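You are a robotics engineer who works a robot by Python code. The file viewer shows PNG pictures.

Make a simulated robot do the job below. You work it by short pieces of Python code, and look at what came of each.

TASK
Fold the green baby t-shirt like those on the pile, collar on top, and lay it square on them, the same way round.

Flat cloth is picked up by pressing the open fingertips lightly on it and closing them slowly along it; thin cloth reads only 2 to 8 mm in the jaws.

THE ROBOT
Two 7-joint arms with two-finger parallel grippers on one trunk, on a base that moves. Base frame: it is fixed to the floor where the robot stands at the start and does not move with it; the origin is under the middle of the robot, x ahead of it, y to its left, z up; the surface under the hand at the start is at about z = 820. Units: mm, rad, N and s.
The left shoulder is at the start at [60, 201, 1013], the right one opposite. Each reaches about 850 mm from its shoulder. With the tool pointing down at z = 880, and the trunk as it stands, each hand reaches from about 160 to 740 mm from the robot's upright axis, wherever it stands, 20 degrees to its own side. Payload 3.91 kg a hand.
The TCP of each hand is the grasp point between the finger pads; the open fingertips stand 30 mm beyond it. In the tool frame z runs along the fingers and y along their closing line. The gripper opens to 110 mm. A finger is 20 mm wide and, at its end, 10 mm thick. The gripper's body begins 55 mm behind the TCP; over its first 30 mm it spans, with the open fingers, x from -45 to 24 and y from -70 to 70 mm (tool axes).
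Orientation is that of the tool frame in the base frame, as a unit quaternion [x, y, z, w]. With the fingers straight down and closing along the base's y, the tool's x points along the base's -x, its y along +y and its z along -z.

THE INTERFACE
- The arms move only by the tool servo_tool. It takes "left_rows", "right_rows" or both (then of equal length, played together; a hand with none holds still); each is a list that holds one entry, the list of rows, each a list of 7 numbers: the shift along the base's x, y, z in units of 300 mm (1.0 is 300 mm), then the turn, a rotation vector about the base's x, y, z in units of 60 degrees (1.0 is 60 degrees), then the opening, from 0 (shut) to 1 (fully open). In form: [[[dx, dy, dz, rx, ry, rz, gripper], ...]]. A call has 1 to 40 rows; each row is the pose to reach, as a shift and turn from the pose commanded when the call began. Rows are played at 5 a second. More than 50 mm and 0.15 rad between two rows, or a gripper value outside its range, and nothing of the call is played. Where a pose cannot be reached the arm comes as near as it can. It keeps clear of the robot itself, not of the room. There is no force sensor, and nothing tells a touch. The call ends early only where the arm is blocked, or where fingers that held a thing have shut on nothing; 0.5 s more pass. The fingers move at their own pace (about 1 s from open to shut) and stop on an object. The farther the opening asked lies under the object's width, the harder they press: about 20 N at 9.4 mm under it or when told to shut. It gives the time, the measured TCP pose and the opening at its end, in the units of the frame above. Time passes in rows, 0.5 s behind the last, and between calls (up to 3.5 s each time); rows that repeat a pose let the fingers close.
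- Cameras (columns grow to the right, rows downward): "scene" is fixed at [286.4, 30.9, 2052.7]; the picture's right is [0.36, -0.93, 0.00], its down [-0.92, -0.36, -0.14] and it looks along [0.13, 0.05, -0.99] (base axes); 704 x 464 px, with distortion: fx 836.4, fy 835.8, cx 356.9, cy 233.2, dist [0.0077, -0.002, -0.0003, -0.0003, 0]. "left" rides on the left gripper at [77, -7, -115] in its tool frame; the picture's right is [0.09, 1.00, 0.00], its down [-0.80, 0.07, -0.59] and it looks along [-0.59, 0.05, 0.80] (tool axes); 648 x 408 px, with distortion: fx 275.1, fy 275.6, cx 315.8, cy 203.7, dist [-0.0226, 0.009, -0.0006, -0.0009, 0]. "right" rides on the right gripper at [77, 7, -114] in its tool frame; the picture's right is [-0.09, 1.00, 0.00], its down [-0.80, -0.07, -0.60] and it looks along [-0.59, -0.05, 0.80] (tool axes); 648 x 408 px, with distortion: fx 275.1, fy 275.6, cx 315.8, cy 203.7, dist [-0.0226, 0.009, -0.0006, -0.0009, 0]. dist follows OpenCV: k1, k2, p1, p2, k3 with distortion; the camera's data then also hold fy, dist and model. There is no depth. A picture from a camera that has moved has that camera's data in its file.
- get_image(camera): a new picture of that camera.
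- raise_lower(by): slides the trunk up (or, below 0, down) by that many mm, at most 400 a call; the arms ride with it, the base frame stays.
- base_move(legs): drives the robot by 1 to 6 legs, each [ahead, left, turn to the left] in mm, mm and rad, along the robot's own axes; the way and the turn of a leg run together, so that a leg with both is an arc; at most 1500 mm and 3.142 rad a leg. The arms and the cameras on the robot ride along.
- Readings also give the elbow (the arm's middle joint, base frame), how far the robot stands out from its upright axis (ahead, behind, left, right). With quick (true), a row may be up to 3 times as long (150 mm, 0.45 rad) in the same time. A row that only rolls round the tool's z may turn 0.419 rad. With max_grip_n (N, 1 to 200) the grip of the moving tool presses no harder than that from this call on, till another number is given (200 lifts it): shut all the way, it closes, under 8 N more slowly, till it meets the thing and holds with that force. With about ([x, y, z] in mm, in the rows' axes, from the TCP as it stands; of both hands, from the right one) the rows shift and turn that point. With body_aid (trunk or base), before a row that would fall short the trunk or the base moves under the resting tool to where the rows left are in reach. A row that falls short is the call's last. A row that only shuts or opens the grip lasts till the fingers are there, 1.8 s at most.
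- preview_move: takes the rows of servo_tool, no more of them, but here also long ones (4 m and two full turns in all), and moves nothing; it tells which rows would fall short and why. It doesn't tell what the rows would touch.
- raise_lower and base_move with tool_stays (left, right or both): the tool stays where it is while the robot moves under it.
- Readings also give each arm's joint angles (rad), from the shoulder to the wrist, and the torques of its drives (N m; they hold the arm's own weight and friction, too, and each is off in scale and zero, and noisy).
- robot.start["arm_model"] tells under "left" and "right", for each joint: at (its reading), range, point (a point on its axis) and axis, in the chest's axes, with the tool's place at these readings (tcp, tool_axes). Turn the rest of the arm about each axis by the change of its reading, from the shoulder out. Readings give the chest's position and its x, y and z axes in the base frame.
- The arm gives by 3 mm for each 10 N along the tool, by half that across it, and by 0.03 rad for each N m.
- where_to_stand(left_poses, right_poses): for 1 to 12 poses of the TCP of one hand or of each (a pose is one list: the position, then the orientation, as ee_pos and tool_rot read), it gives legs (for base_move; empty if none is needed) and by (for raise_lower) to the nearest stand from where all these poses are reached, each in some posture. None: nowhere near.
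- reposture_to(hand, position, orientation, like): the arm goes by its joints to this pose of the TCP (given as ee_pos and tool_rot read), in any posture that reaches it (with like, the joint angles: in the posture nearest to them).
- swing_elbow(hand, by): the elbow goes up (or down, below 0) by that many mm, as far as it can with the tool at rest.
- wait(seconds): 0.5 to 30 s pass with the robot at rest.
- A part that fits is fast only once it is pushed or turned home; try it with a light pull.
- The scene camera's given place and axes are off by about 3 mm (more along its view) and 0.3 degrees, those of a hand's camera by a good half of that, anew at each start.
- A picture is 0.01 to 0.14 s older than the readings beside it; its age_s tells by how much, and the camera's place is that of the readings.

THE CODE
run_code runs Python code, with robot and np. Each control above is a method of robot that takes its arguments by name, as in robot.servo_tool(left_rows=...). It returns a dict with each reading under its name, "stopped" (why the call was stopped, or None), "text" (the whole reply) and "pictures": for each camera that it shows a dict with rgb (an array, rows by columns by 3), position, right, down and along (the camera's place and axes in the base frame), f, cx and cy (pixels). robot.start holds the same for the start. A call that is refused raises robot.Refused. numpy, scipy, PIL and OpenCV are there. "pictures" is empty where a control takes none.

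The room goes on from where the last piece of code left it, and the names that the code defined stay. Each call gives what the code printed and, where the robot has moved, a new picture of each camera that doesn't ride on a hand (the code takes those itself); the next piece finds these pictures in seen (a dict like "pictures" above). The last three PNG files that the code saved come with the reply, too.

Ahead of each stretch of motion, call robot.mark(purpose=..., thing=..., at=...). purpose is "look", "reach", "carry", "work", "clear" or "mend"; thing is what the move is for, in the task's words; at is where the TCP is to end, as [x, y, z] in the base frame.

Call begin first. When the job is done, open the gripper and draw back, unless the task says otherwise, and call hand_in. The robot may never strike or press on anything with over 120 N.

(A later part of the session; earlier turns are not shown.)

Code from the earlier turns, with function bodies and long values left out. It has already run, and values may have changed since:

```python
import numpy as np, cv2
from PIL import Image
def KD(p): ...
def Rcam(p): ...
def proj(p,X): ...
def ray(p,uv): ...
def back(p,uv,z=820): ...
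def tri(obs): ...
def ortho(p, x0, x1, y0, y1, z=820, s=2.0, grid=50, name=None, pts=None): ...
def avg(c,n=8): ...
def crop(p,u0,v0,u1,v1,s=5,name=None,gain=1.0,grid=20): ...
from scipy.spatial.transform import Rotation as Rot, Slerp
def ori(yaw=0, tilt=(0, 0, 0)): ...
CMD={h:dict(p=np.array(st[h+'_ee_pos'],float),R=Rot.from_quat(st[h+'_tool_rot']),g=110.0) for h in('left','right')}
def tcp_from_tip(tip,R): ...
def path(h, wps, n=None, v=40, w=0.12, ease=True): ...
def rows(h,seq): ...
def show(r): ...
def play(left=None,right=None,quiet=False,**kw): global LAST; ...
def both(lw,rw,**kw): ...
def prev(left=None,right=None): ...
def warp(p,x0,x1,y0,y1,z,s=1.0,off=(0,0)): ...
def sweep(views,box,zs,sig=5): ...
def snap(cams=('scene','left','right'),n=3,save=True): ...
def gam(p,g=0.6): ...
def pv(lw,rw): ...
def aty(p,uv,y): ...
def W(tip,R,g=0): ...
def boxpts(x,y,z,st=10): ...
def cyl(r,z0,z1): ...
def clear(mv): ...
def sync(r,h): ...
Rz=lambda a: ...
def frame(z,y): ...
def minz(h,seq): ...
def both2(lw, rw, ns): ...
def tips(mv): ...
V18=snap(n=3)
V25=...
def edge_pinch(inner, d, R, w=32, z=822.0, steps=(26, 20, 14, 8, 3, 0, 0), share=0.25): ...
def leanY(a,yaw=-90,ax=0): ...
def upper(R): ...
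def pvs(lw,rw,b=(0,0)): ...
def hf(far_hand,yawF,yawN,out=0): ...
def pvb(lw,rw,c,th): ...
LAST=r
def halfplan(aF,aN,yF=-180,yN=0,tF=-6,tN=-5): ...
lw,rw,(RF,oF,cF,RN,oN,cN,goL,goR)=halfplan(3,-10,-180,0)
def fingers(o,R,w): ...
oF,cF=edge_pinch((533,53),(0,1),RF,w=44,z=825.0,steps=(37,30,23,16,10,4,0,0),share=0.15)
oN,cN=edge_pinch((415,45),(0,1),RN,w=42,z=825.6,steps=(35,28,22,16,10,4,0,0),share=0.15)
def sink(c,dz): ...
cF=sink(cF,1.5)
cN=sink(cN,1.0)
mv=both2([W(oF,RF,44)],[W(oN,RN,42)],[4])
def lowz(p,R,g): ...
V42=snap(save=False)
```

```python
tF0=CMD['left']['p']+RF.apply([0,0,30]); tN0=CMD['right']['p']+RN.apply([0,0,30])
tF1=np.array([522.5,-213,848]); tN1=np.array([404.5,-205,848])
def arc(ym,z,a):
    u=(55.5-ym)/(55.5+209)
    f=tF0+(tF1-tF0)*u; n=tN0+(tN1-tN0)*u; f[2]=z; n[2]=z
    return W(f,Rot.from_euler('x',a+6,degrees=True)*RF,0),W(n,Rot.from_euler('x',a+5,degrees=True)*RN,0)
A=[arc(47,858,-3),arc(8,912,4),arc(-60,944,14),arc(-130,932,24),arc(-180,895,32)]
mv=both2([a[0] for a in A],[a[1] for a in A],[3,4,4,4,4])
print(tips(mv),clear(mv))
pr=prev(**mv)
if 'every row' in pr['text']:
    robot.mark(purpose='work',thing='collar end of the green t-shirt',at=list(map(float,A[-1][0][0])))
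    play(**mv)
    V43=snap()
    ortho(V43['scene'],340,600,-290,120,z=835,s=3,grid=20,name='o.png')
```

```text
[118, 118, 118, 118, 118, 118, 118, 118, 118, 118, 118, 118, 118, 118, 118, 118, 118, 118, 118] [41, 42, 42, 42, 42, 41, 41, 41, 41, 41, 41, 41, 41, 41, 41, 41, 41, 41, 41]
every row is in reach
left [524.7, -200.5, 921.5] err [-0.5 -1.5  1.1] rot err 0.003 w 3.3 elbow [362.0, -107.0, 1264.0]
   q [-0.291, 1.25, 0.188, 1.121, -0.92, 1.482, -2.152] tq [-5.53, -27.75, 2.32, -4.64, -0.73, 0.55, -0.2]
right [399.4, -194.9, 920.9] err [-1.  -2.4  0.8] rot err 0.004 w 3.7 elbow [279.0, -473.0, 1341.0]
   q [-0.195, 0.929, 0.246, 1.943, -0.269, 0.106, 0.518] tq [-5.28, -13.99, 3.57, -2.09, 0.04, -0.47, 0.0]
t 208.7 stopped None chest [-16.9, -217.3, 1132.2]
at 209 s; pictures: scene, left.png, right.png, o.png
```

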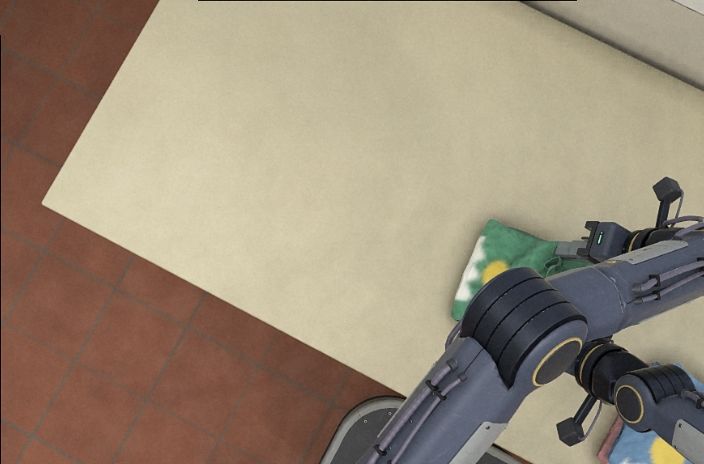

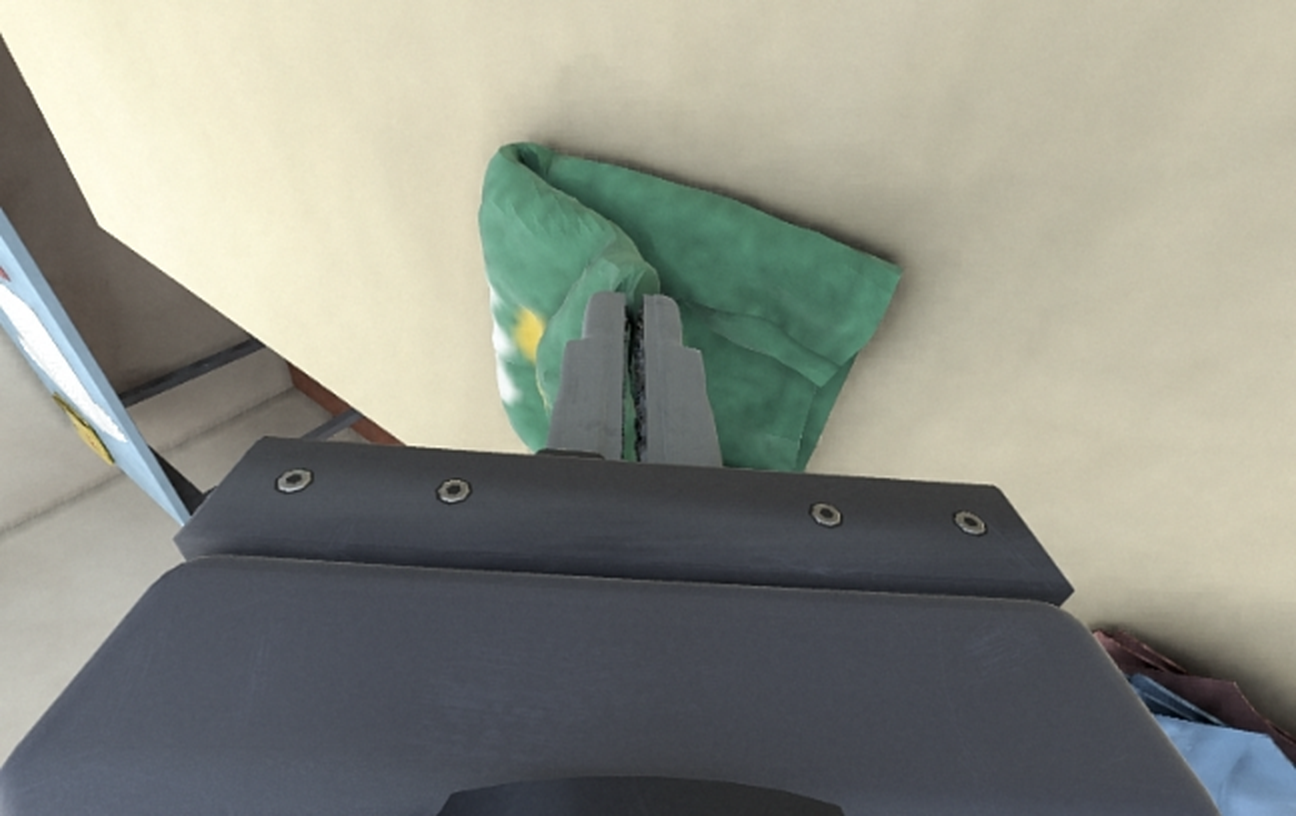

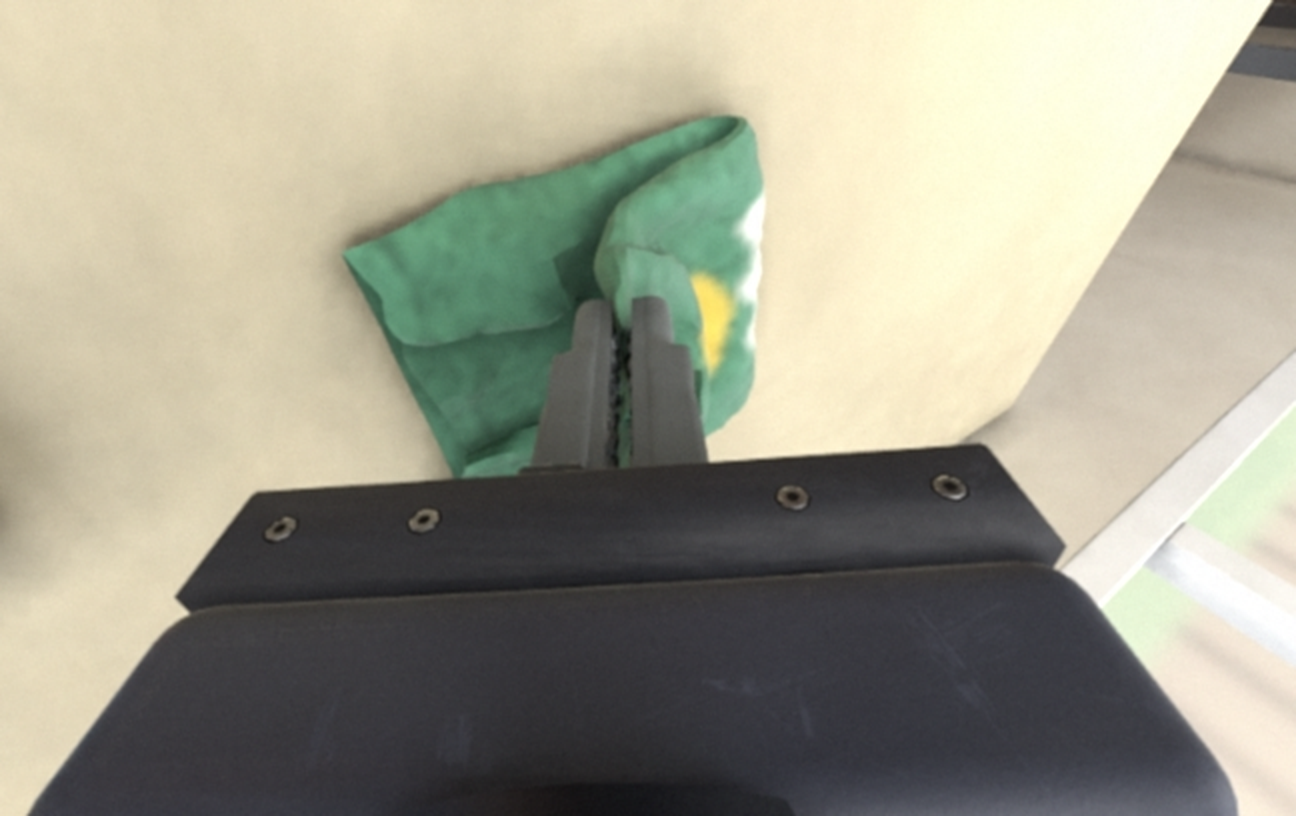

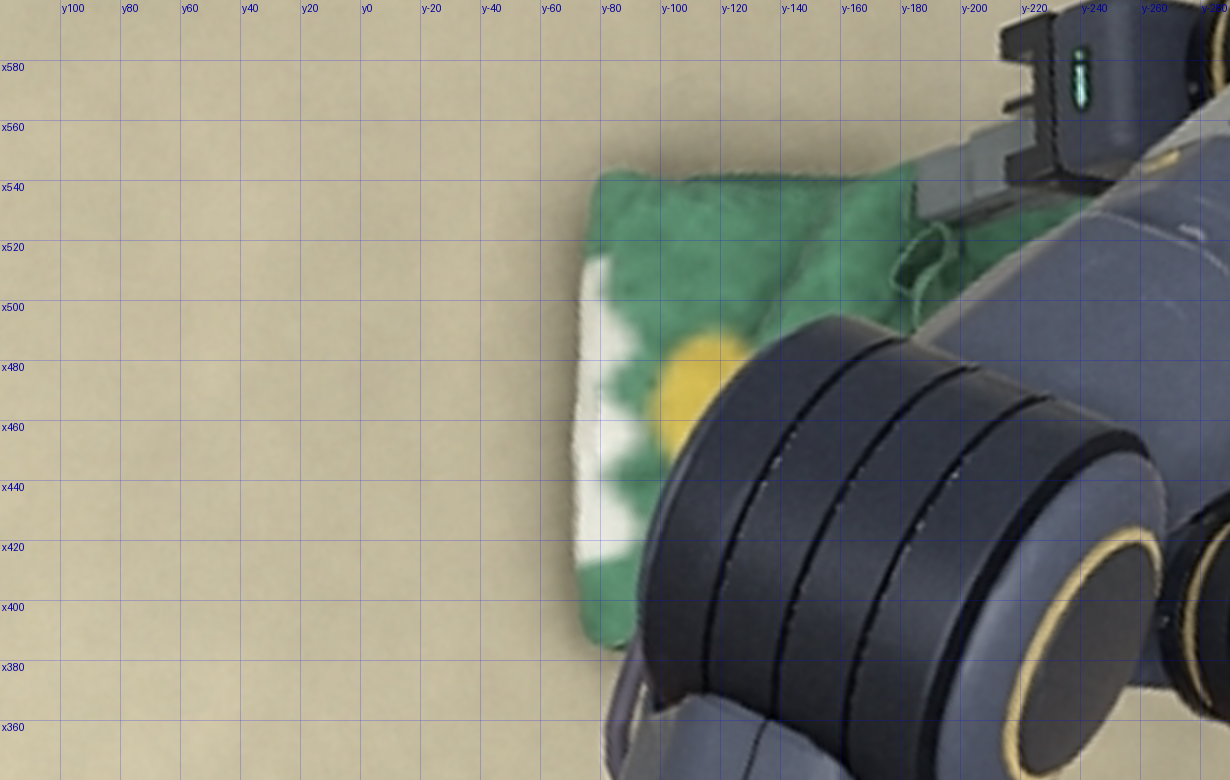

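```python
a=ortho(V43['left'],360,570,-280,-50,z=826,s=3.2,grid=20)
b=ortho(V43['right'],360,570,-280,-50,z=826,s=3.2,grid=20)
im=Image.new('RGB',(a.width*2,a.height)); im.paste(a,(0,0)); im.paste(b,(a.width,0)); im.save('o1.png')
def zoom(p,box,k,name,gm=0.8):
    im=Image.fromarray((255*(p['rgb']/255.)**gm).astype(np.uint8)).crop(box); im=im.resize((im.width*k,im.height*k),Image.LANCZOS); im.save(name)
zoom(V43['right'],(160,45,400,250),5,'o2.png'); zoom(V43['left'],(225,55,465,250),5,'o3.png')
```

```text
at 209 s; pictures: o1.png, o2.png, o3.png
```

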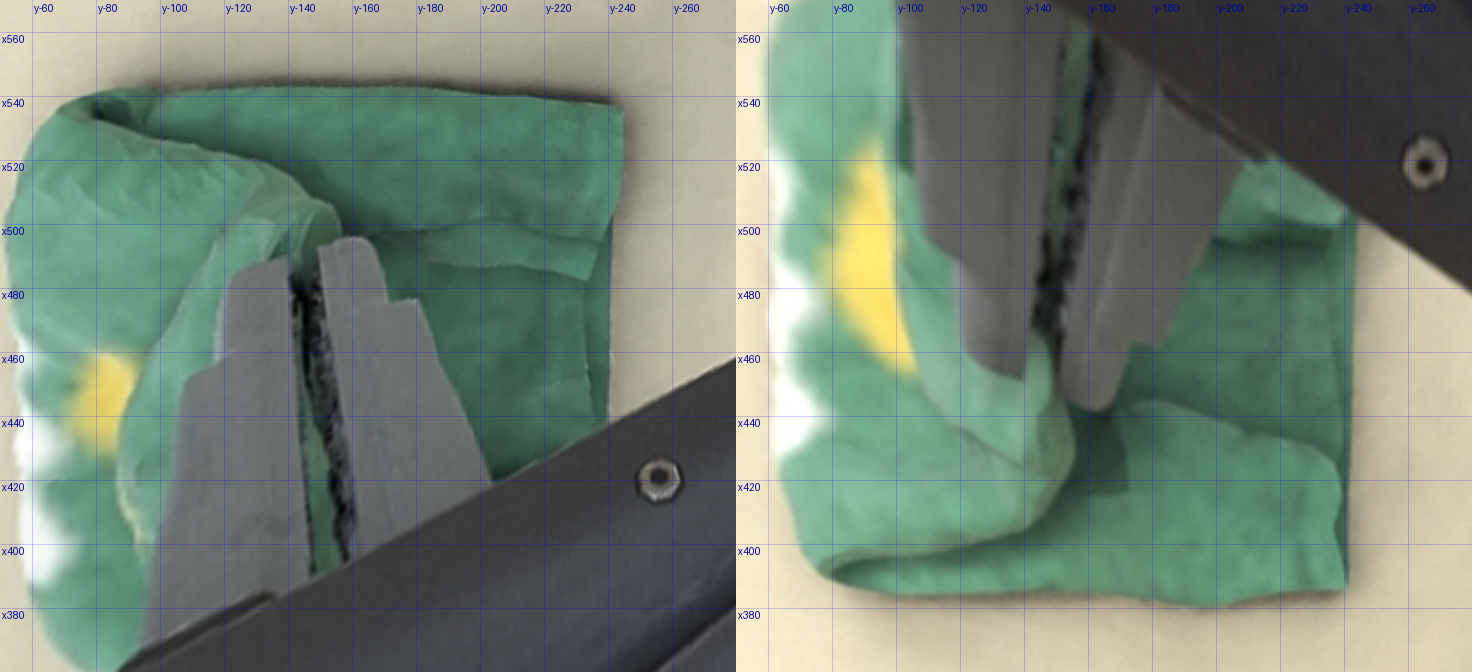

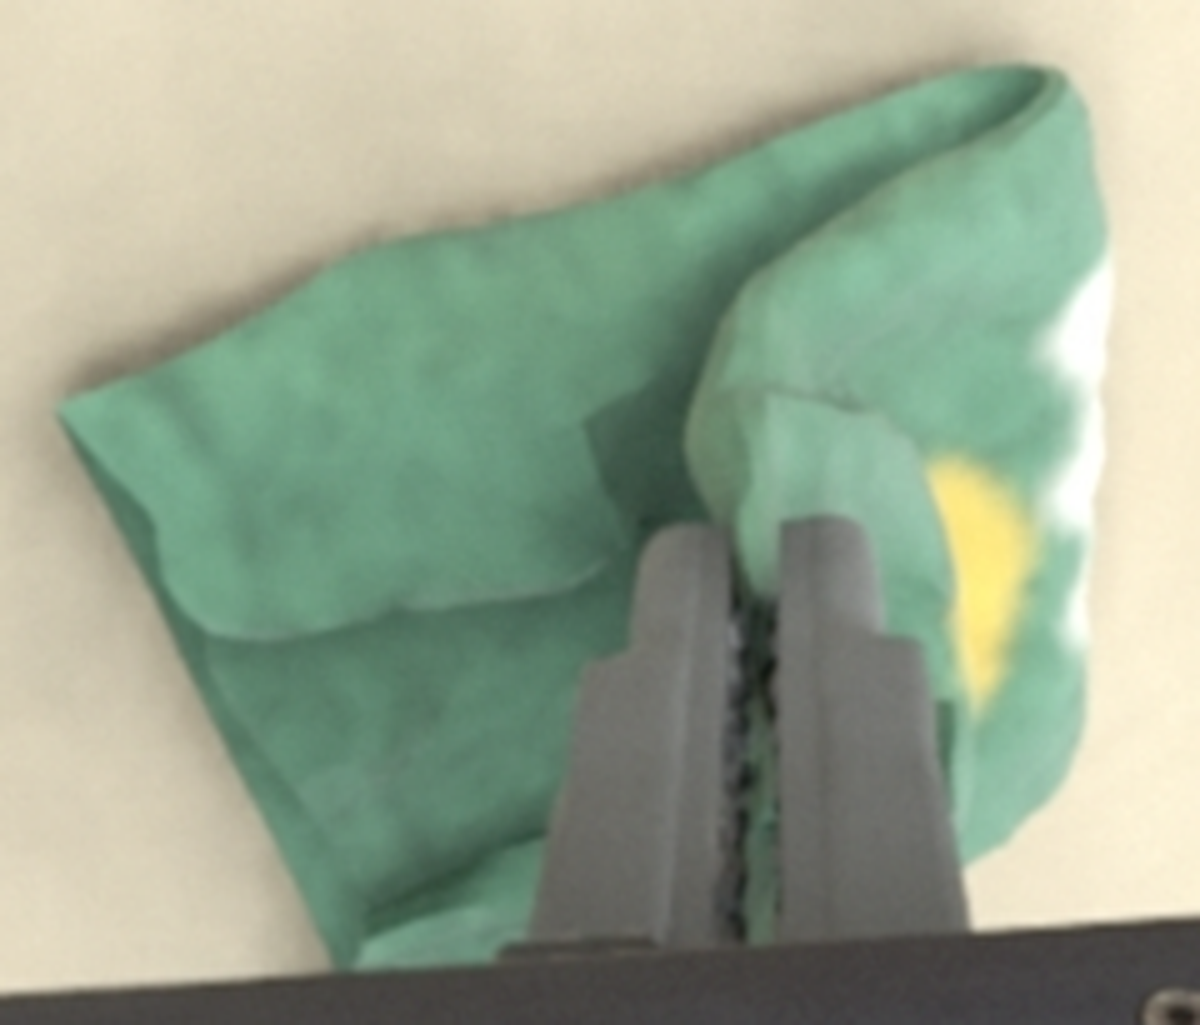

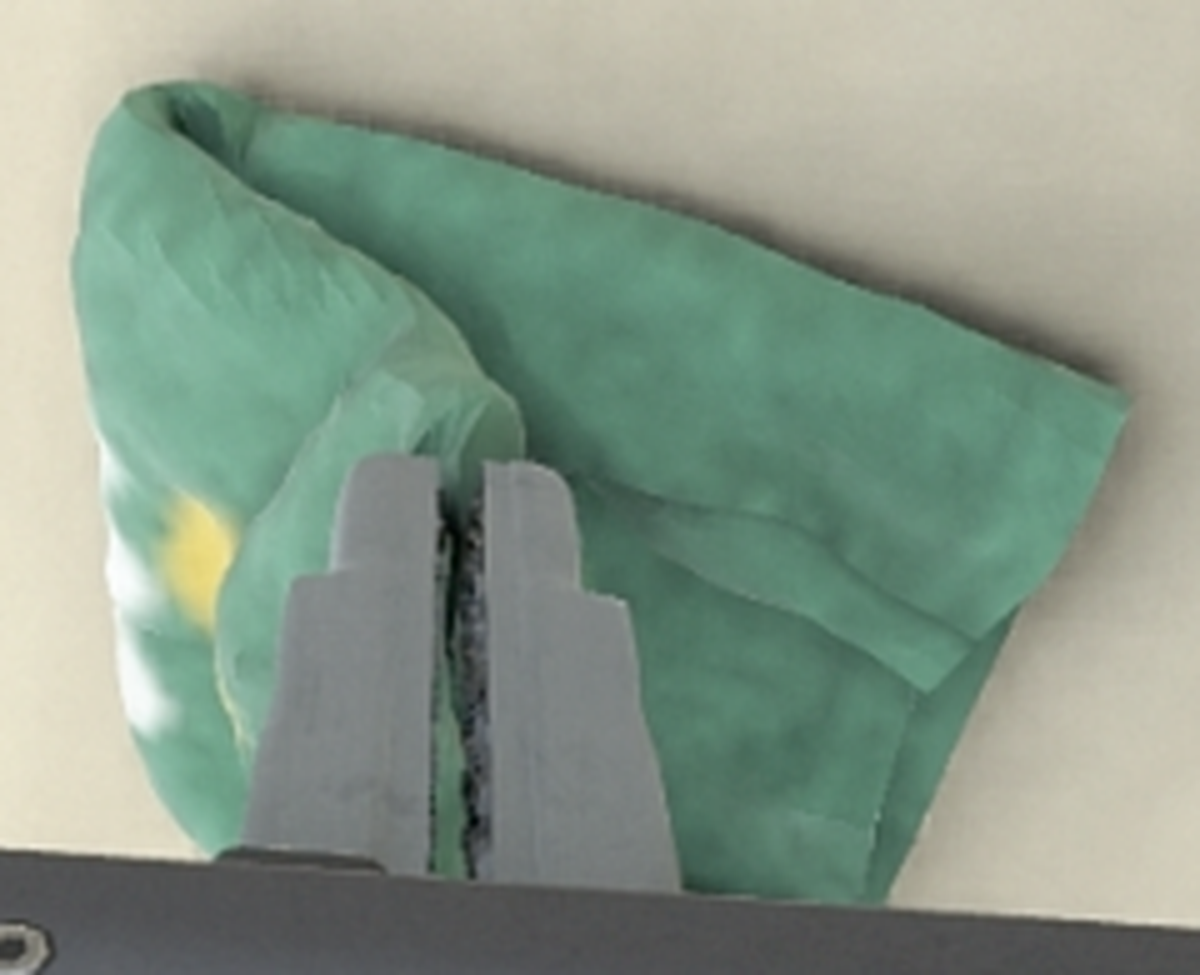

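```python
def RFa(a): return Rot.from_euler('x',a+6,degrees=True)*RF
def RNa(a): return Rot.from_euler('x',a+5,degrees=True)*RN
lw=[W((523,-210,868),RFa(36),0),W((523,-220,850),RFa(38),0)]
rw=[W((404,-204,868),RNa(36),0),W((403.5,-214,850),RNa(38),0)]
mv=both2(lw,rw,[3,3])
print(minz('left',mv['left']),minz('right',mv['right']))
pr=prev(**mv)
if 'every row' in pr['text']:
    robot.mark(purpose='work',thing='collar end of the green t-shirt',at=list(map(float,lw[-1][0])))
    play(**mv)
    V44=snap()
    ortho(V44['scene'],340,600,-290,-30,z=840,s=3.5,grid=20,name='o.png')
```

```text
872 869
every row is in reach
left [524.3, -240.1, 874.6] err [-0.3 -1.7  1. ] rot err 0.006 w 3.3 elbow [362.0, -163.0, 1204.0]
   q [-0.375, 1.478, 0.15, 0.881, -0.932, 1.573, -2.143] tq [-6.07, -29.12, 2.0, -4.34, -0.82, 0.61, -0.14]
right [397.3, -233.3, 873.1] err [-1.  -1.1 -0.2] rot err 0.006 w 3.7 elbow [299.0, -548.0, 1273.0]
   q [0.129, 1.066, 0.377, 1.962, -0.379, 0.021, 0.354] tq [-5.86, -14.1, 4.04, -0.59, 0.04, -0.48, 0.03]
t 211.0 stopped None chest [-16.9, -217.8, 1132.2]
at 211 s; pictures: scene, left.png, right.png, o.png
```

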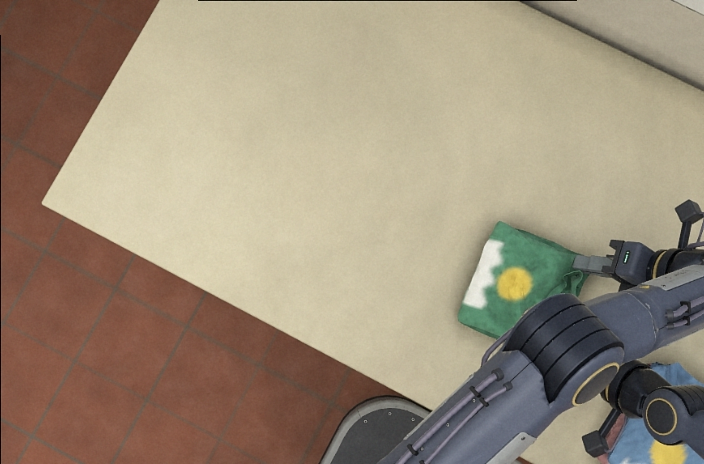

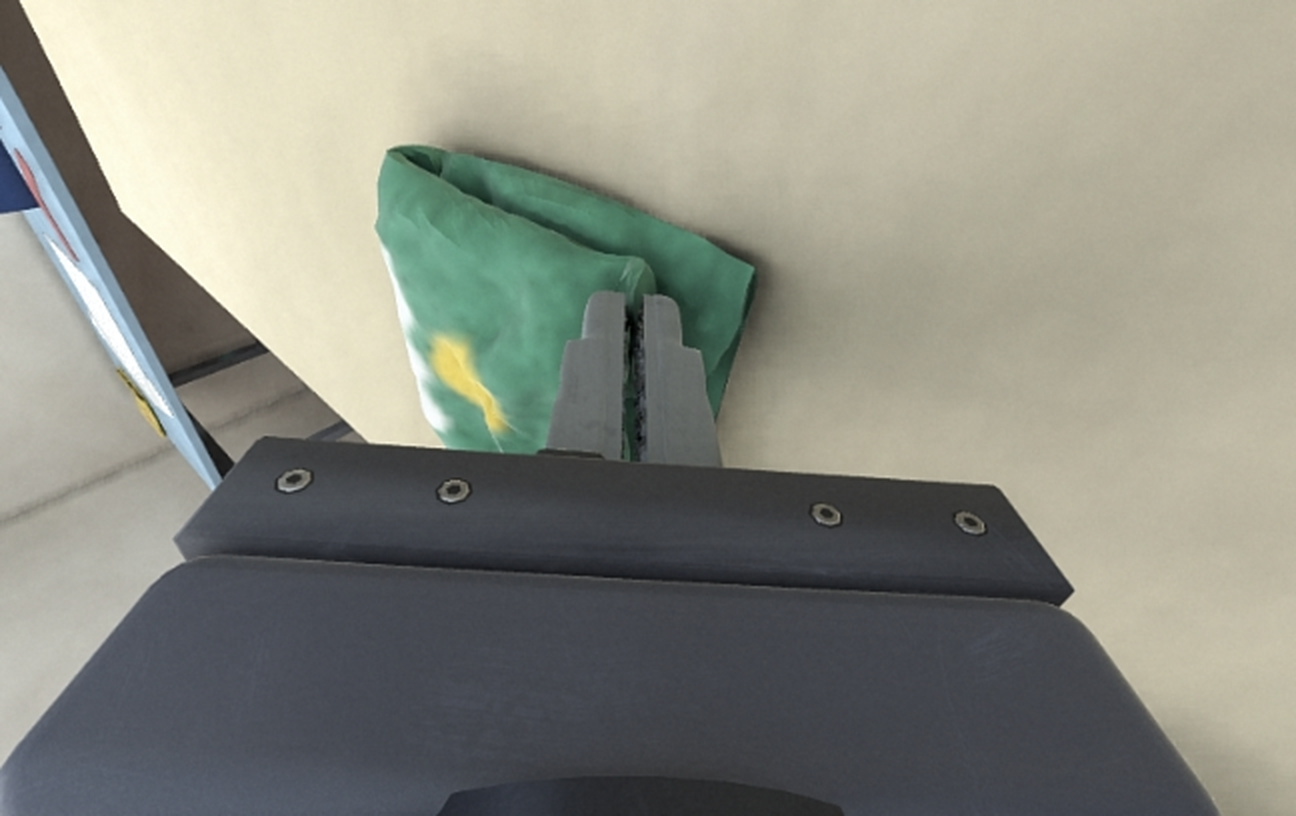

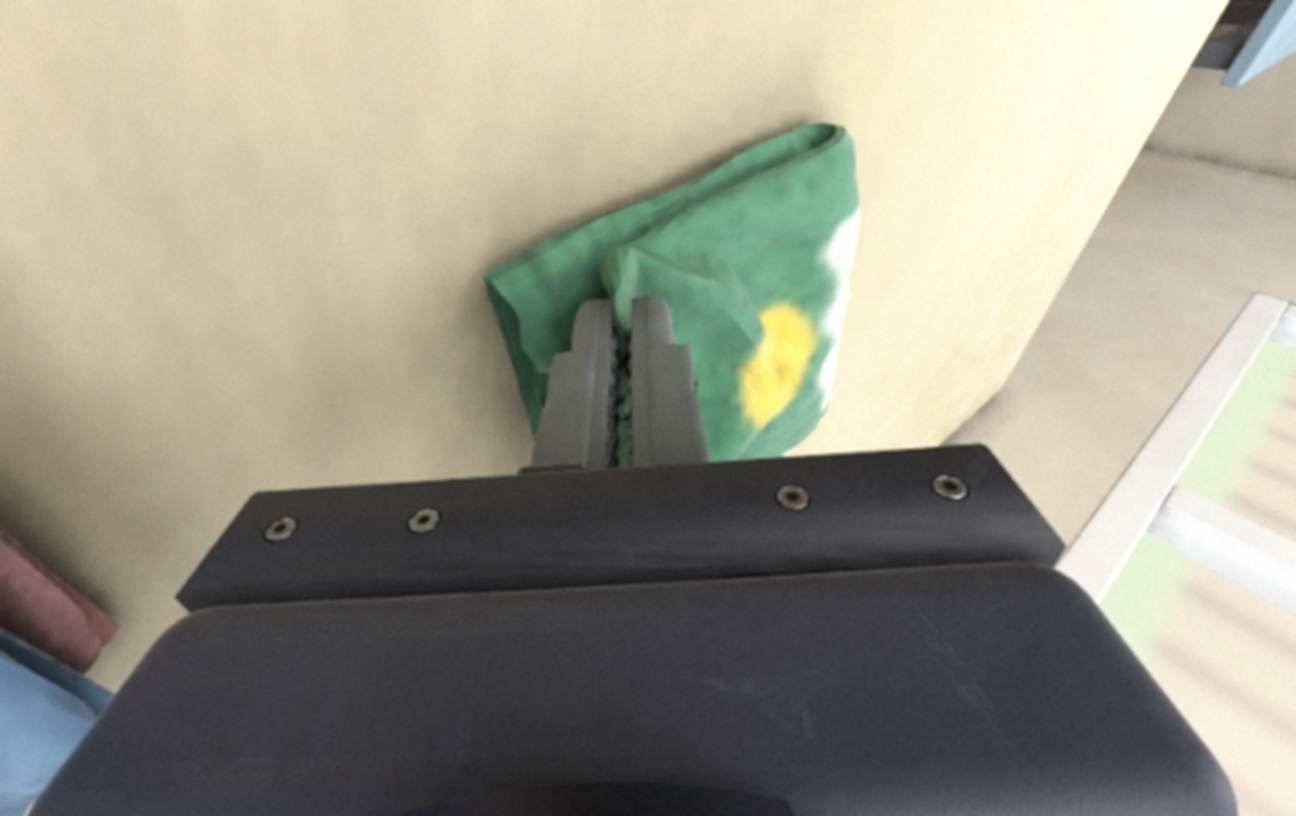

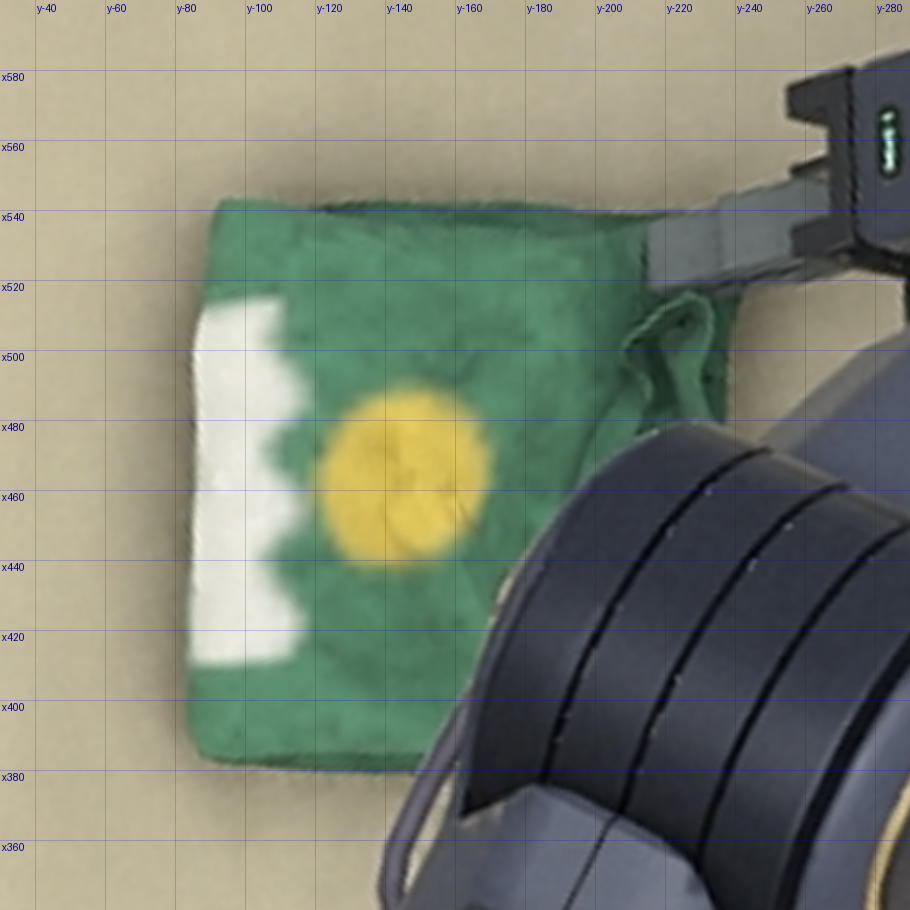

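```python
RL=RFa(42); RR1=RNa(42); g=16
tl=np.array([523,-221,842.]); tr=np.array([403,-215,842.])
tl2=tl+upper(RL)*(g/2-1.5); tr2=tr+upper(RR1)*(g/2-1.5)
zl=RL.apply([0,0,1]); zr=RR1.apply([0,0,1])
lw=[W(tl,RL,0),W(tl2,RL,g),W(tl2,RL,g),W(tl2-zl*30,RL,g),W((524,-238,880),RFa(22),40),W((523,-230,880),RFa(10),58)]
rw=[W(tr,RR1,0),W(tr2,RR1,g),W(tr2,RR1,g),W(tr2-zr*30,RR1,g),W((402,-233,880),RNa(22),40),W((402,-225,880),RNa(10),58)]
mv=both2(lw,rw,[2,3,1,4,3,2])
print(clear(mv),minz('right',mv['right']))
pr=prev(**mv)
if 'every row' in pr['text']:
    robot.mark(purpose='reach',thing='open-end corners of the folded green t-shirt',at=list(map(float,lw[-1][0])))
    play(**mv)
    V45=snap()
    ortho(V45['scene'],340,600,-290,-30,z=840,s=3.5,grid=20,name='o.png')
```

```text
[43, 43, 43, 43, 43, 43, 44, 46, 49, 50, 49, 46, 45, 45, 44] 854
every row is in reach
left [524.2, -236.8, 910.4] err [-0.4 -1.6  0.9] rot err 0.005 w 57.7 elbow [369.0, -57.0, 1271.0]
   q [-0.15, 1.176, 0.349, 1.23, -0.855, 1.208, -2.18] tq [-6.33, -25.82, 3.23, -4.19, -0.25, 0.24, -0.17]
right [396.0, -231.1, 909.6] err [-0.8 -1.   0.5] rot err 0.004 w 58.1 elbow [241.0, -368.0, 1380.0]
   q [-0.637, 0.92, -0.175, 1.911, -0.283, 0.271, 0.693] tq [-4.76, -13.32, 1.07, -3.01, -0.03, -0.41, 0.0]
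t 214.5 stopped None chest [-17.1, -216.7, 1133.0]
at 214 s; pictures: scene, left.png, right.png, o.png
```

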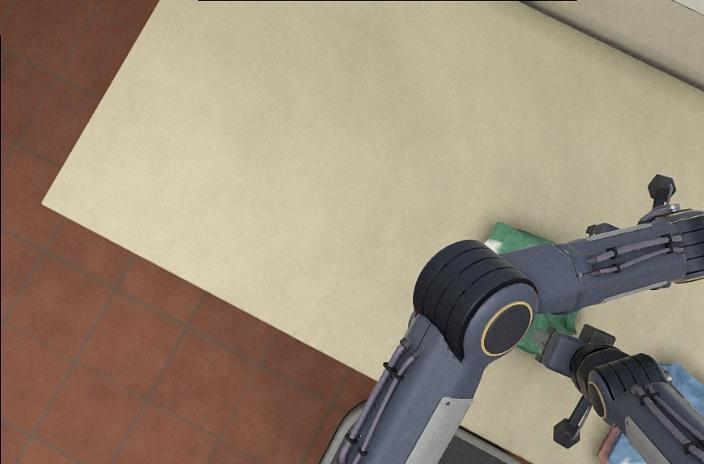

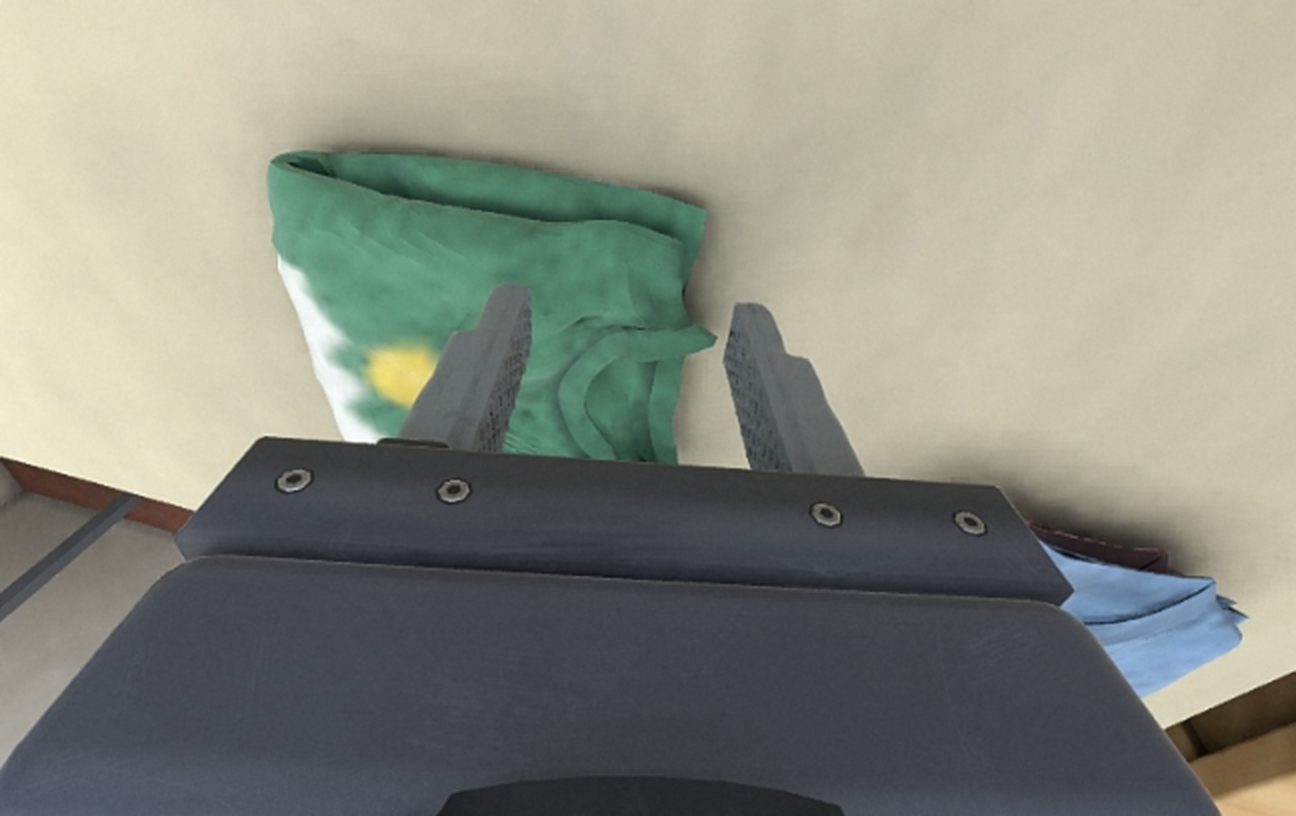

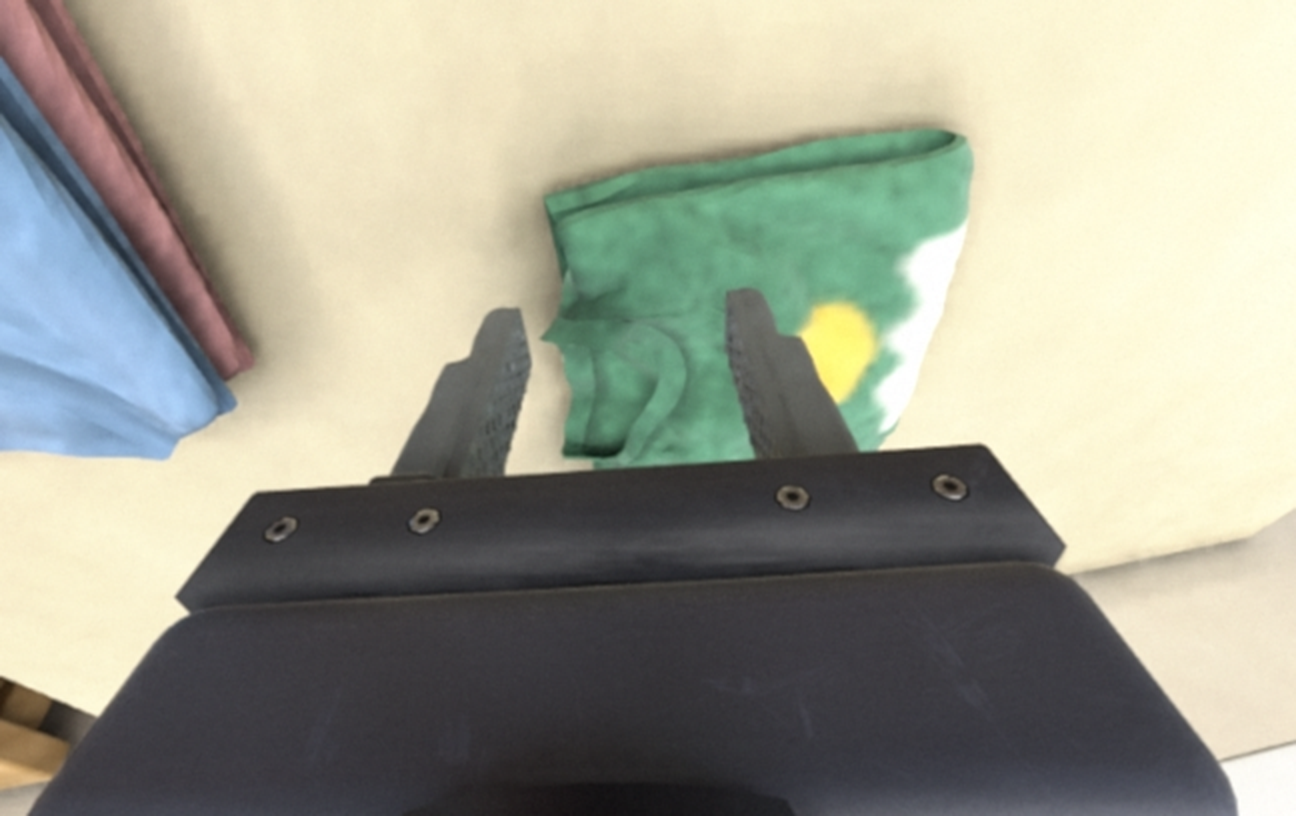

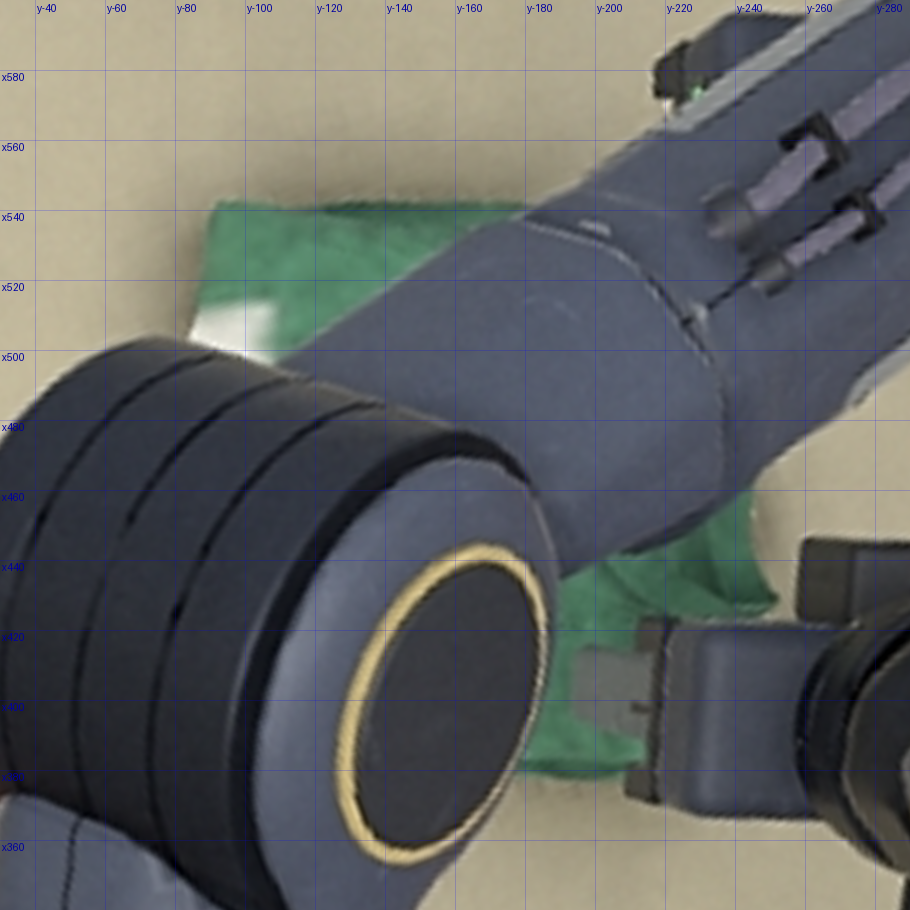

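```python
a=ortho(V45['left'],360,570,-280,-60,z=833,s=3.4,grid=20)
b=ortho(V45['right'],360,570,-280,-60,z=833,s=3.4,grid=20)
im=Image.new('RGB',(a.width*2,a.height)); im.paste(a,(0,0)); im.paste(b,(a.width,0)); im.save('o1.png')
# which stored hand pictures show the pile best
best=[]
for i in range(1,46):
    V=globals()['V%d'%i]
    for c in ('left','right'):
        if isinstance(V,dict) and c in V:
            rgb=V[c]['rgb'].astype(int); m=(rgb[...,2]>rgb[...,0]+35)&(rgb[...,2]>rgb[...,1]+12)&(rgb[...,2]>140)
            best.append((int(m.sum()),i,c,np.round(V[c]['position'])))
best.sort(key=lambda t:-t[0]); print(best[:8])
```

```text
[(32625, 18, 'right', array([ 408., -291., 1019.])), (31616, 25, 'right', array([ 454., -287., 1031.])), (29489, 24, 'right', array([ 454., -322.,  977.])), (29444, 20, 'right', array([ 454., -322.,  977.])), (29426, 23, 'right', array([ 454., -322.,  977.])), (29384, 22, 'right', array([ 454., -322.,  977.])), (29345, 19, 'right', array([ 454., -322.,  978.])), (18292, 17, 'right', array([ 378., -224., 1020.]))]
at 214 s; pictures: o1.png
```

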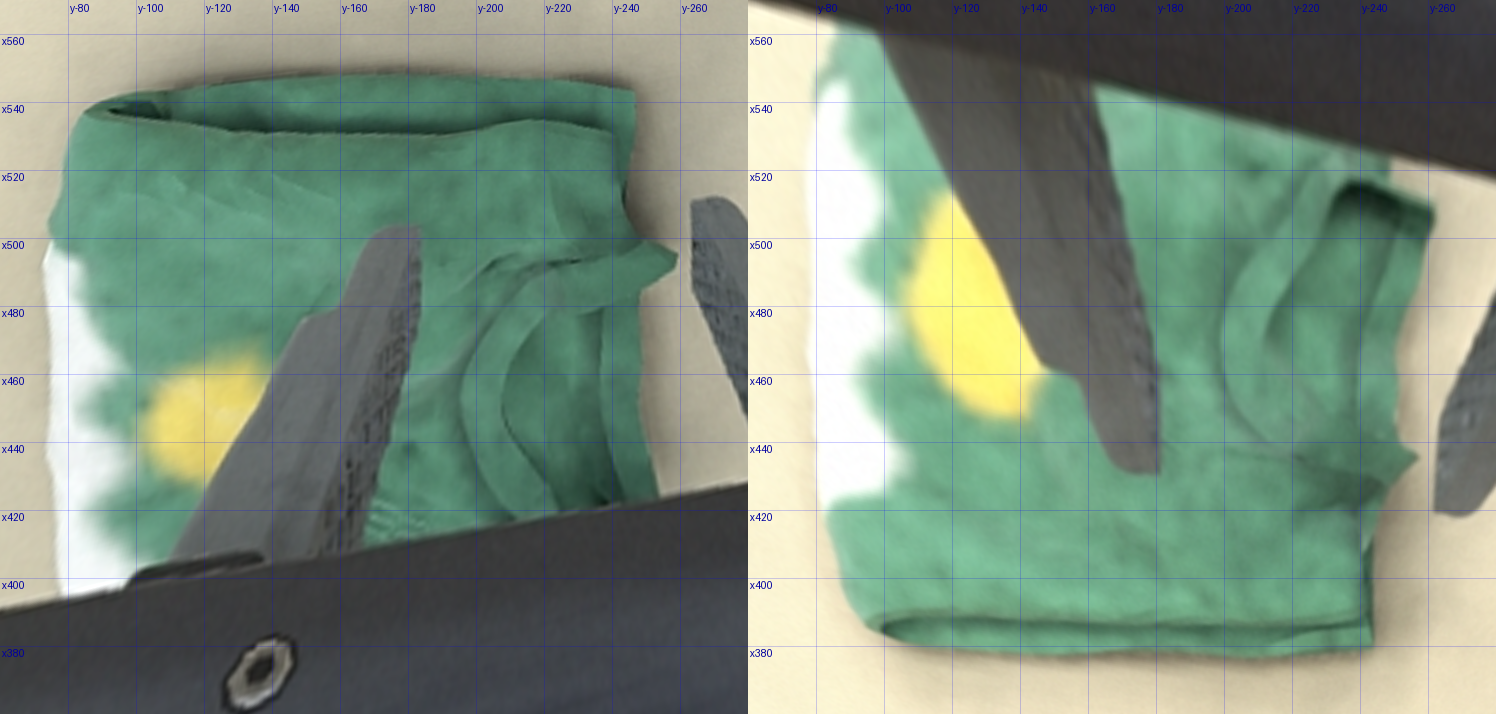

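```python
a=ortho(V18['right'],230,470,-550,-310,z=858,s=3,grid=20)
b=ortho(V25['right'],230,470,-550,-310,z=858,s=3,grid=20)
im=Image.new('RGB',(a.width*2,a.height)); im.paste(a,(0,0)); im.paste(b,(a.width,0)); im.save('o1.png')
for nm,p in (('o2.png',V18['right']),('o3.png',V25['right'])):
    Image.fromarray(p['rgb']).resize((1296,816),Image.LANCZOS).save(nm)
```

```text
at 214 s; pictures: o1.png, o2.png, o3.png
```

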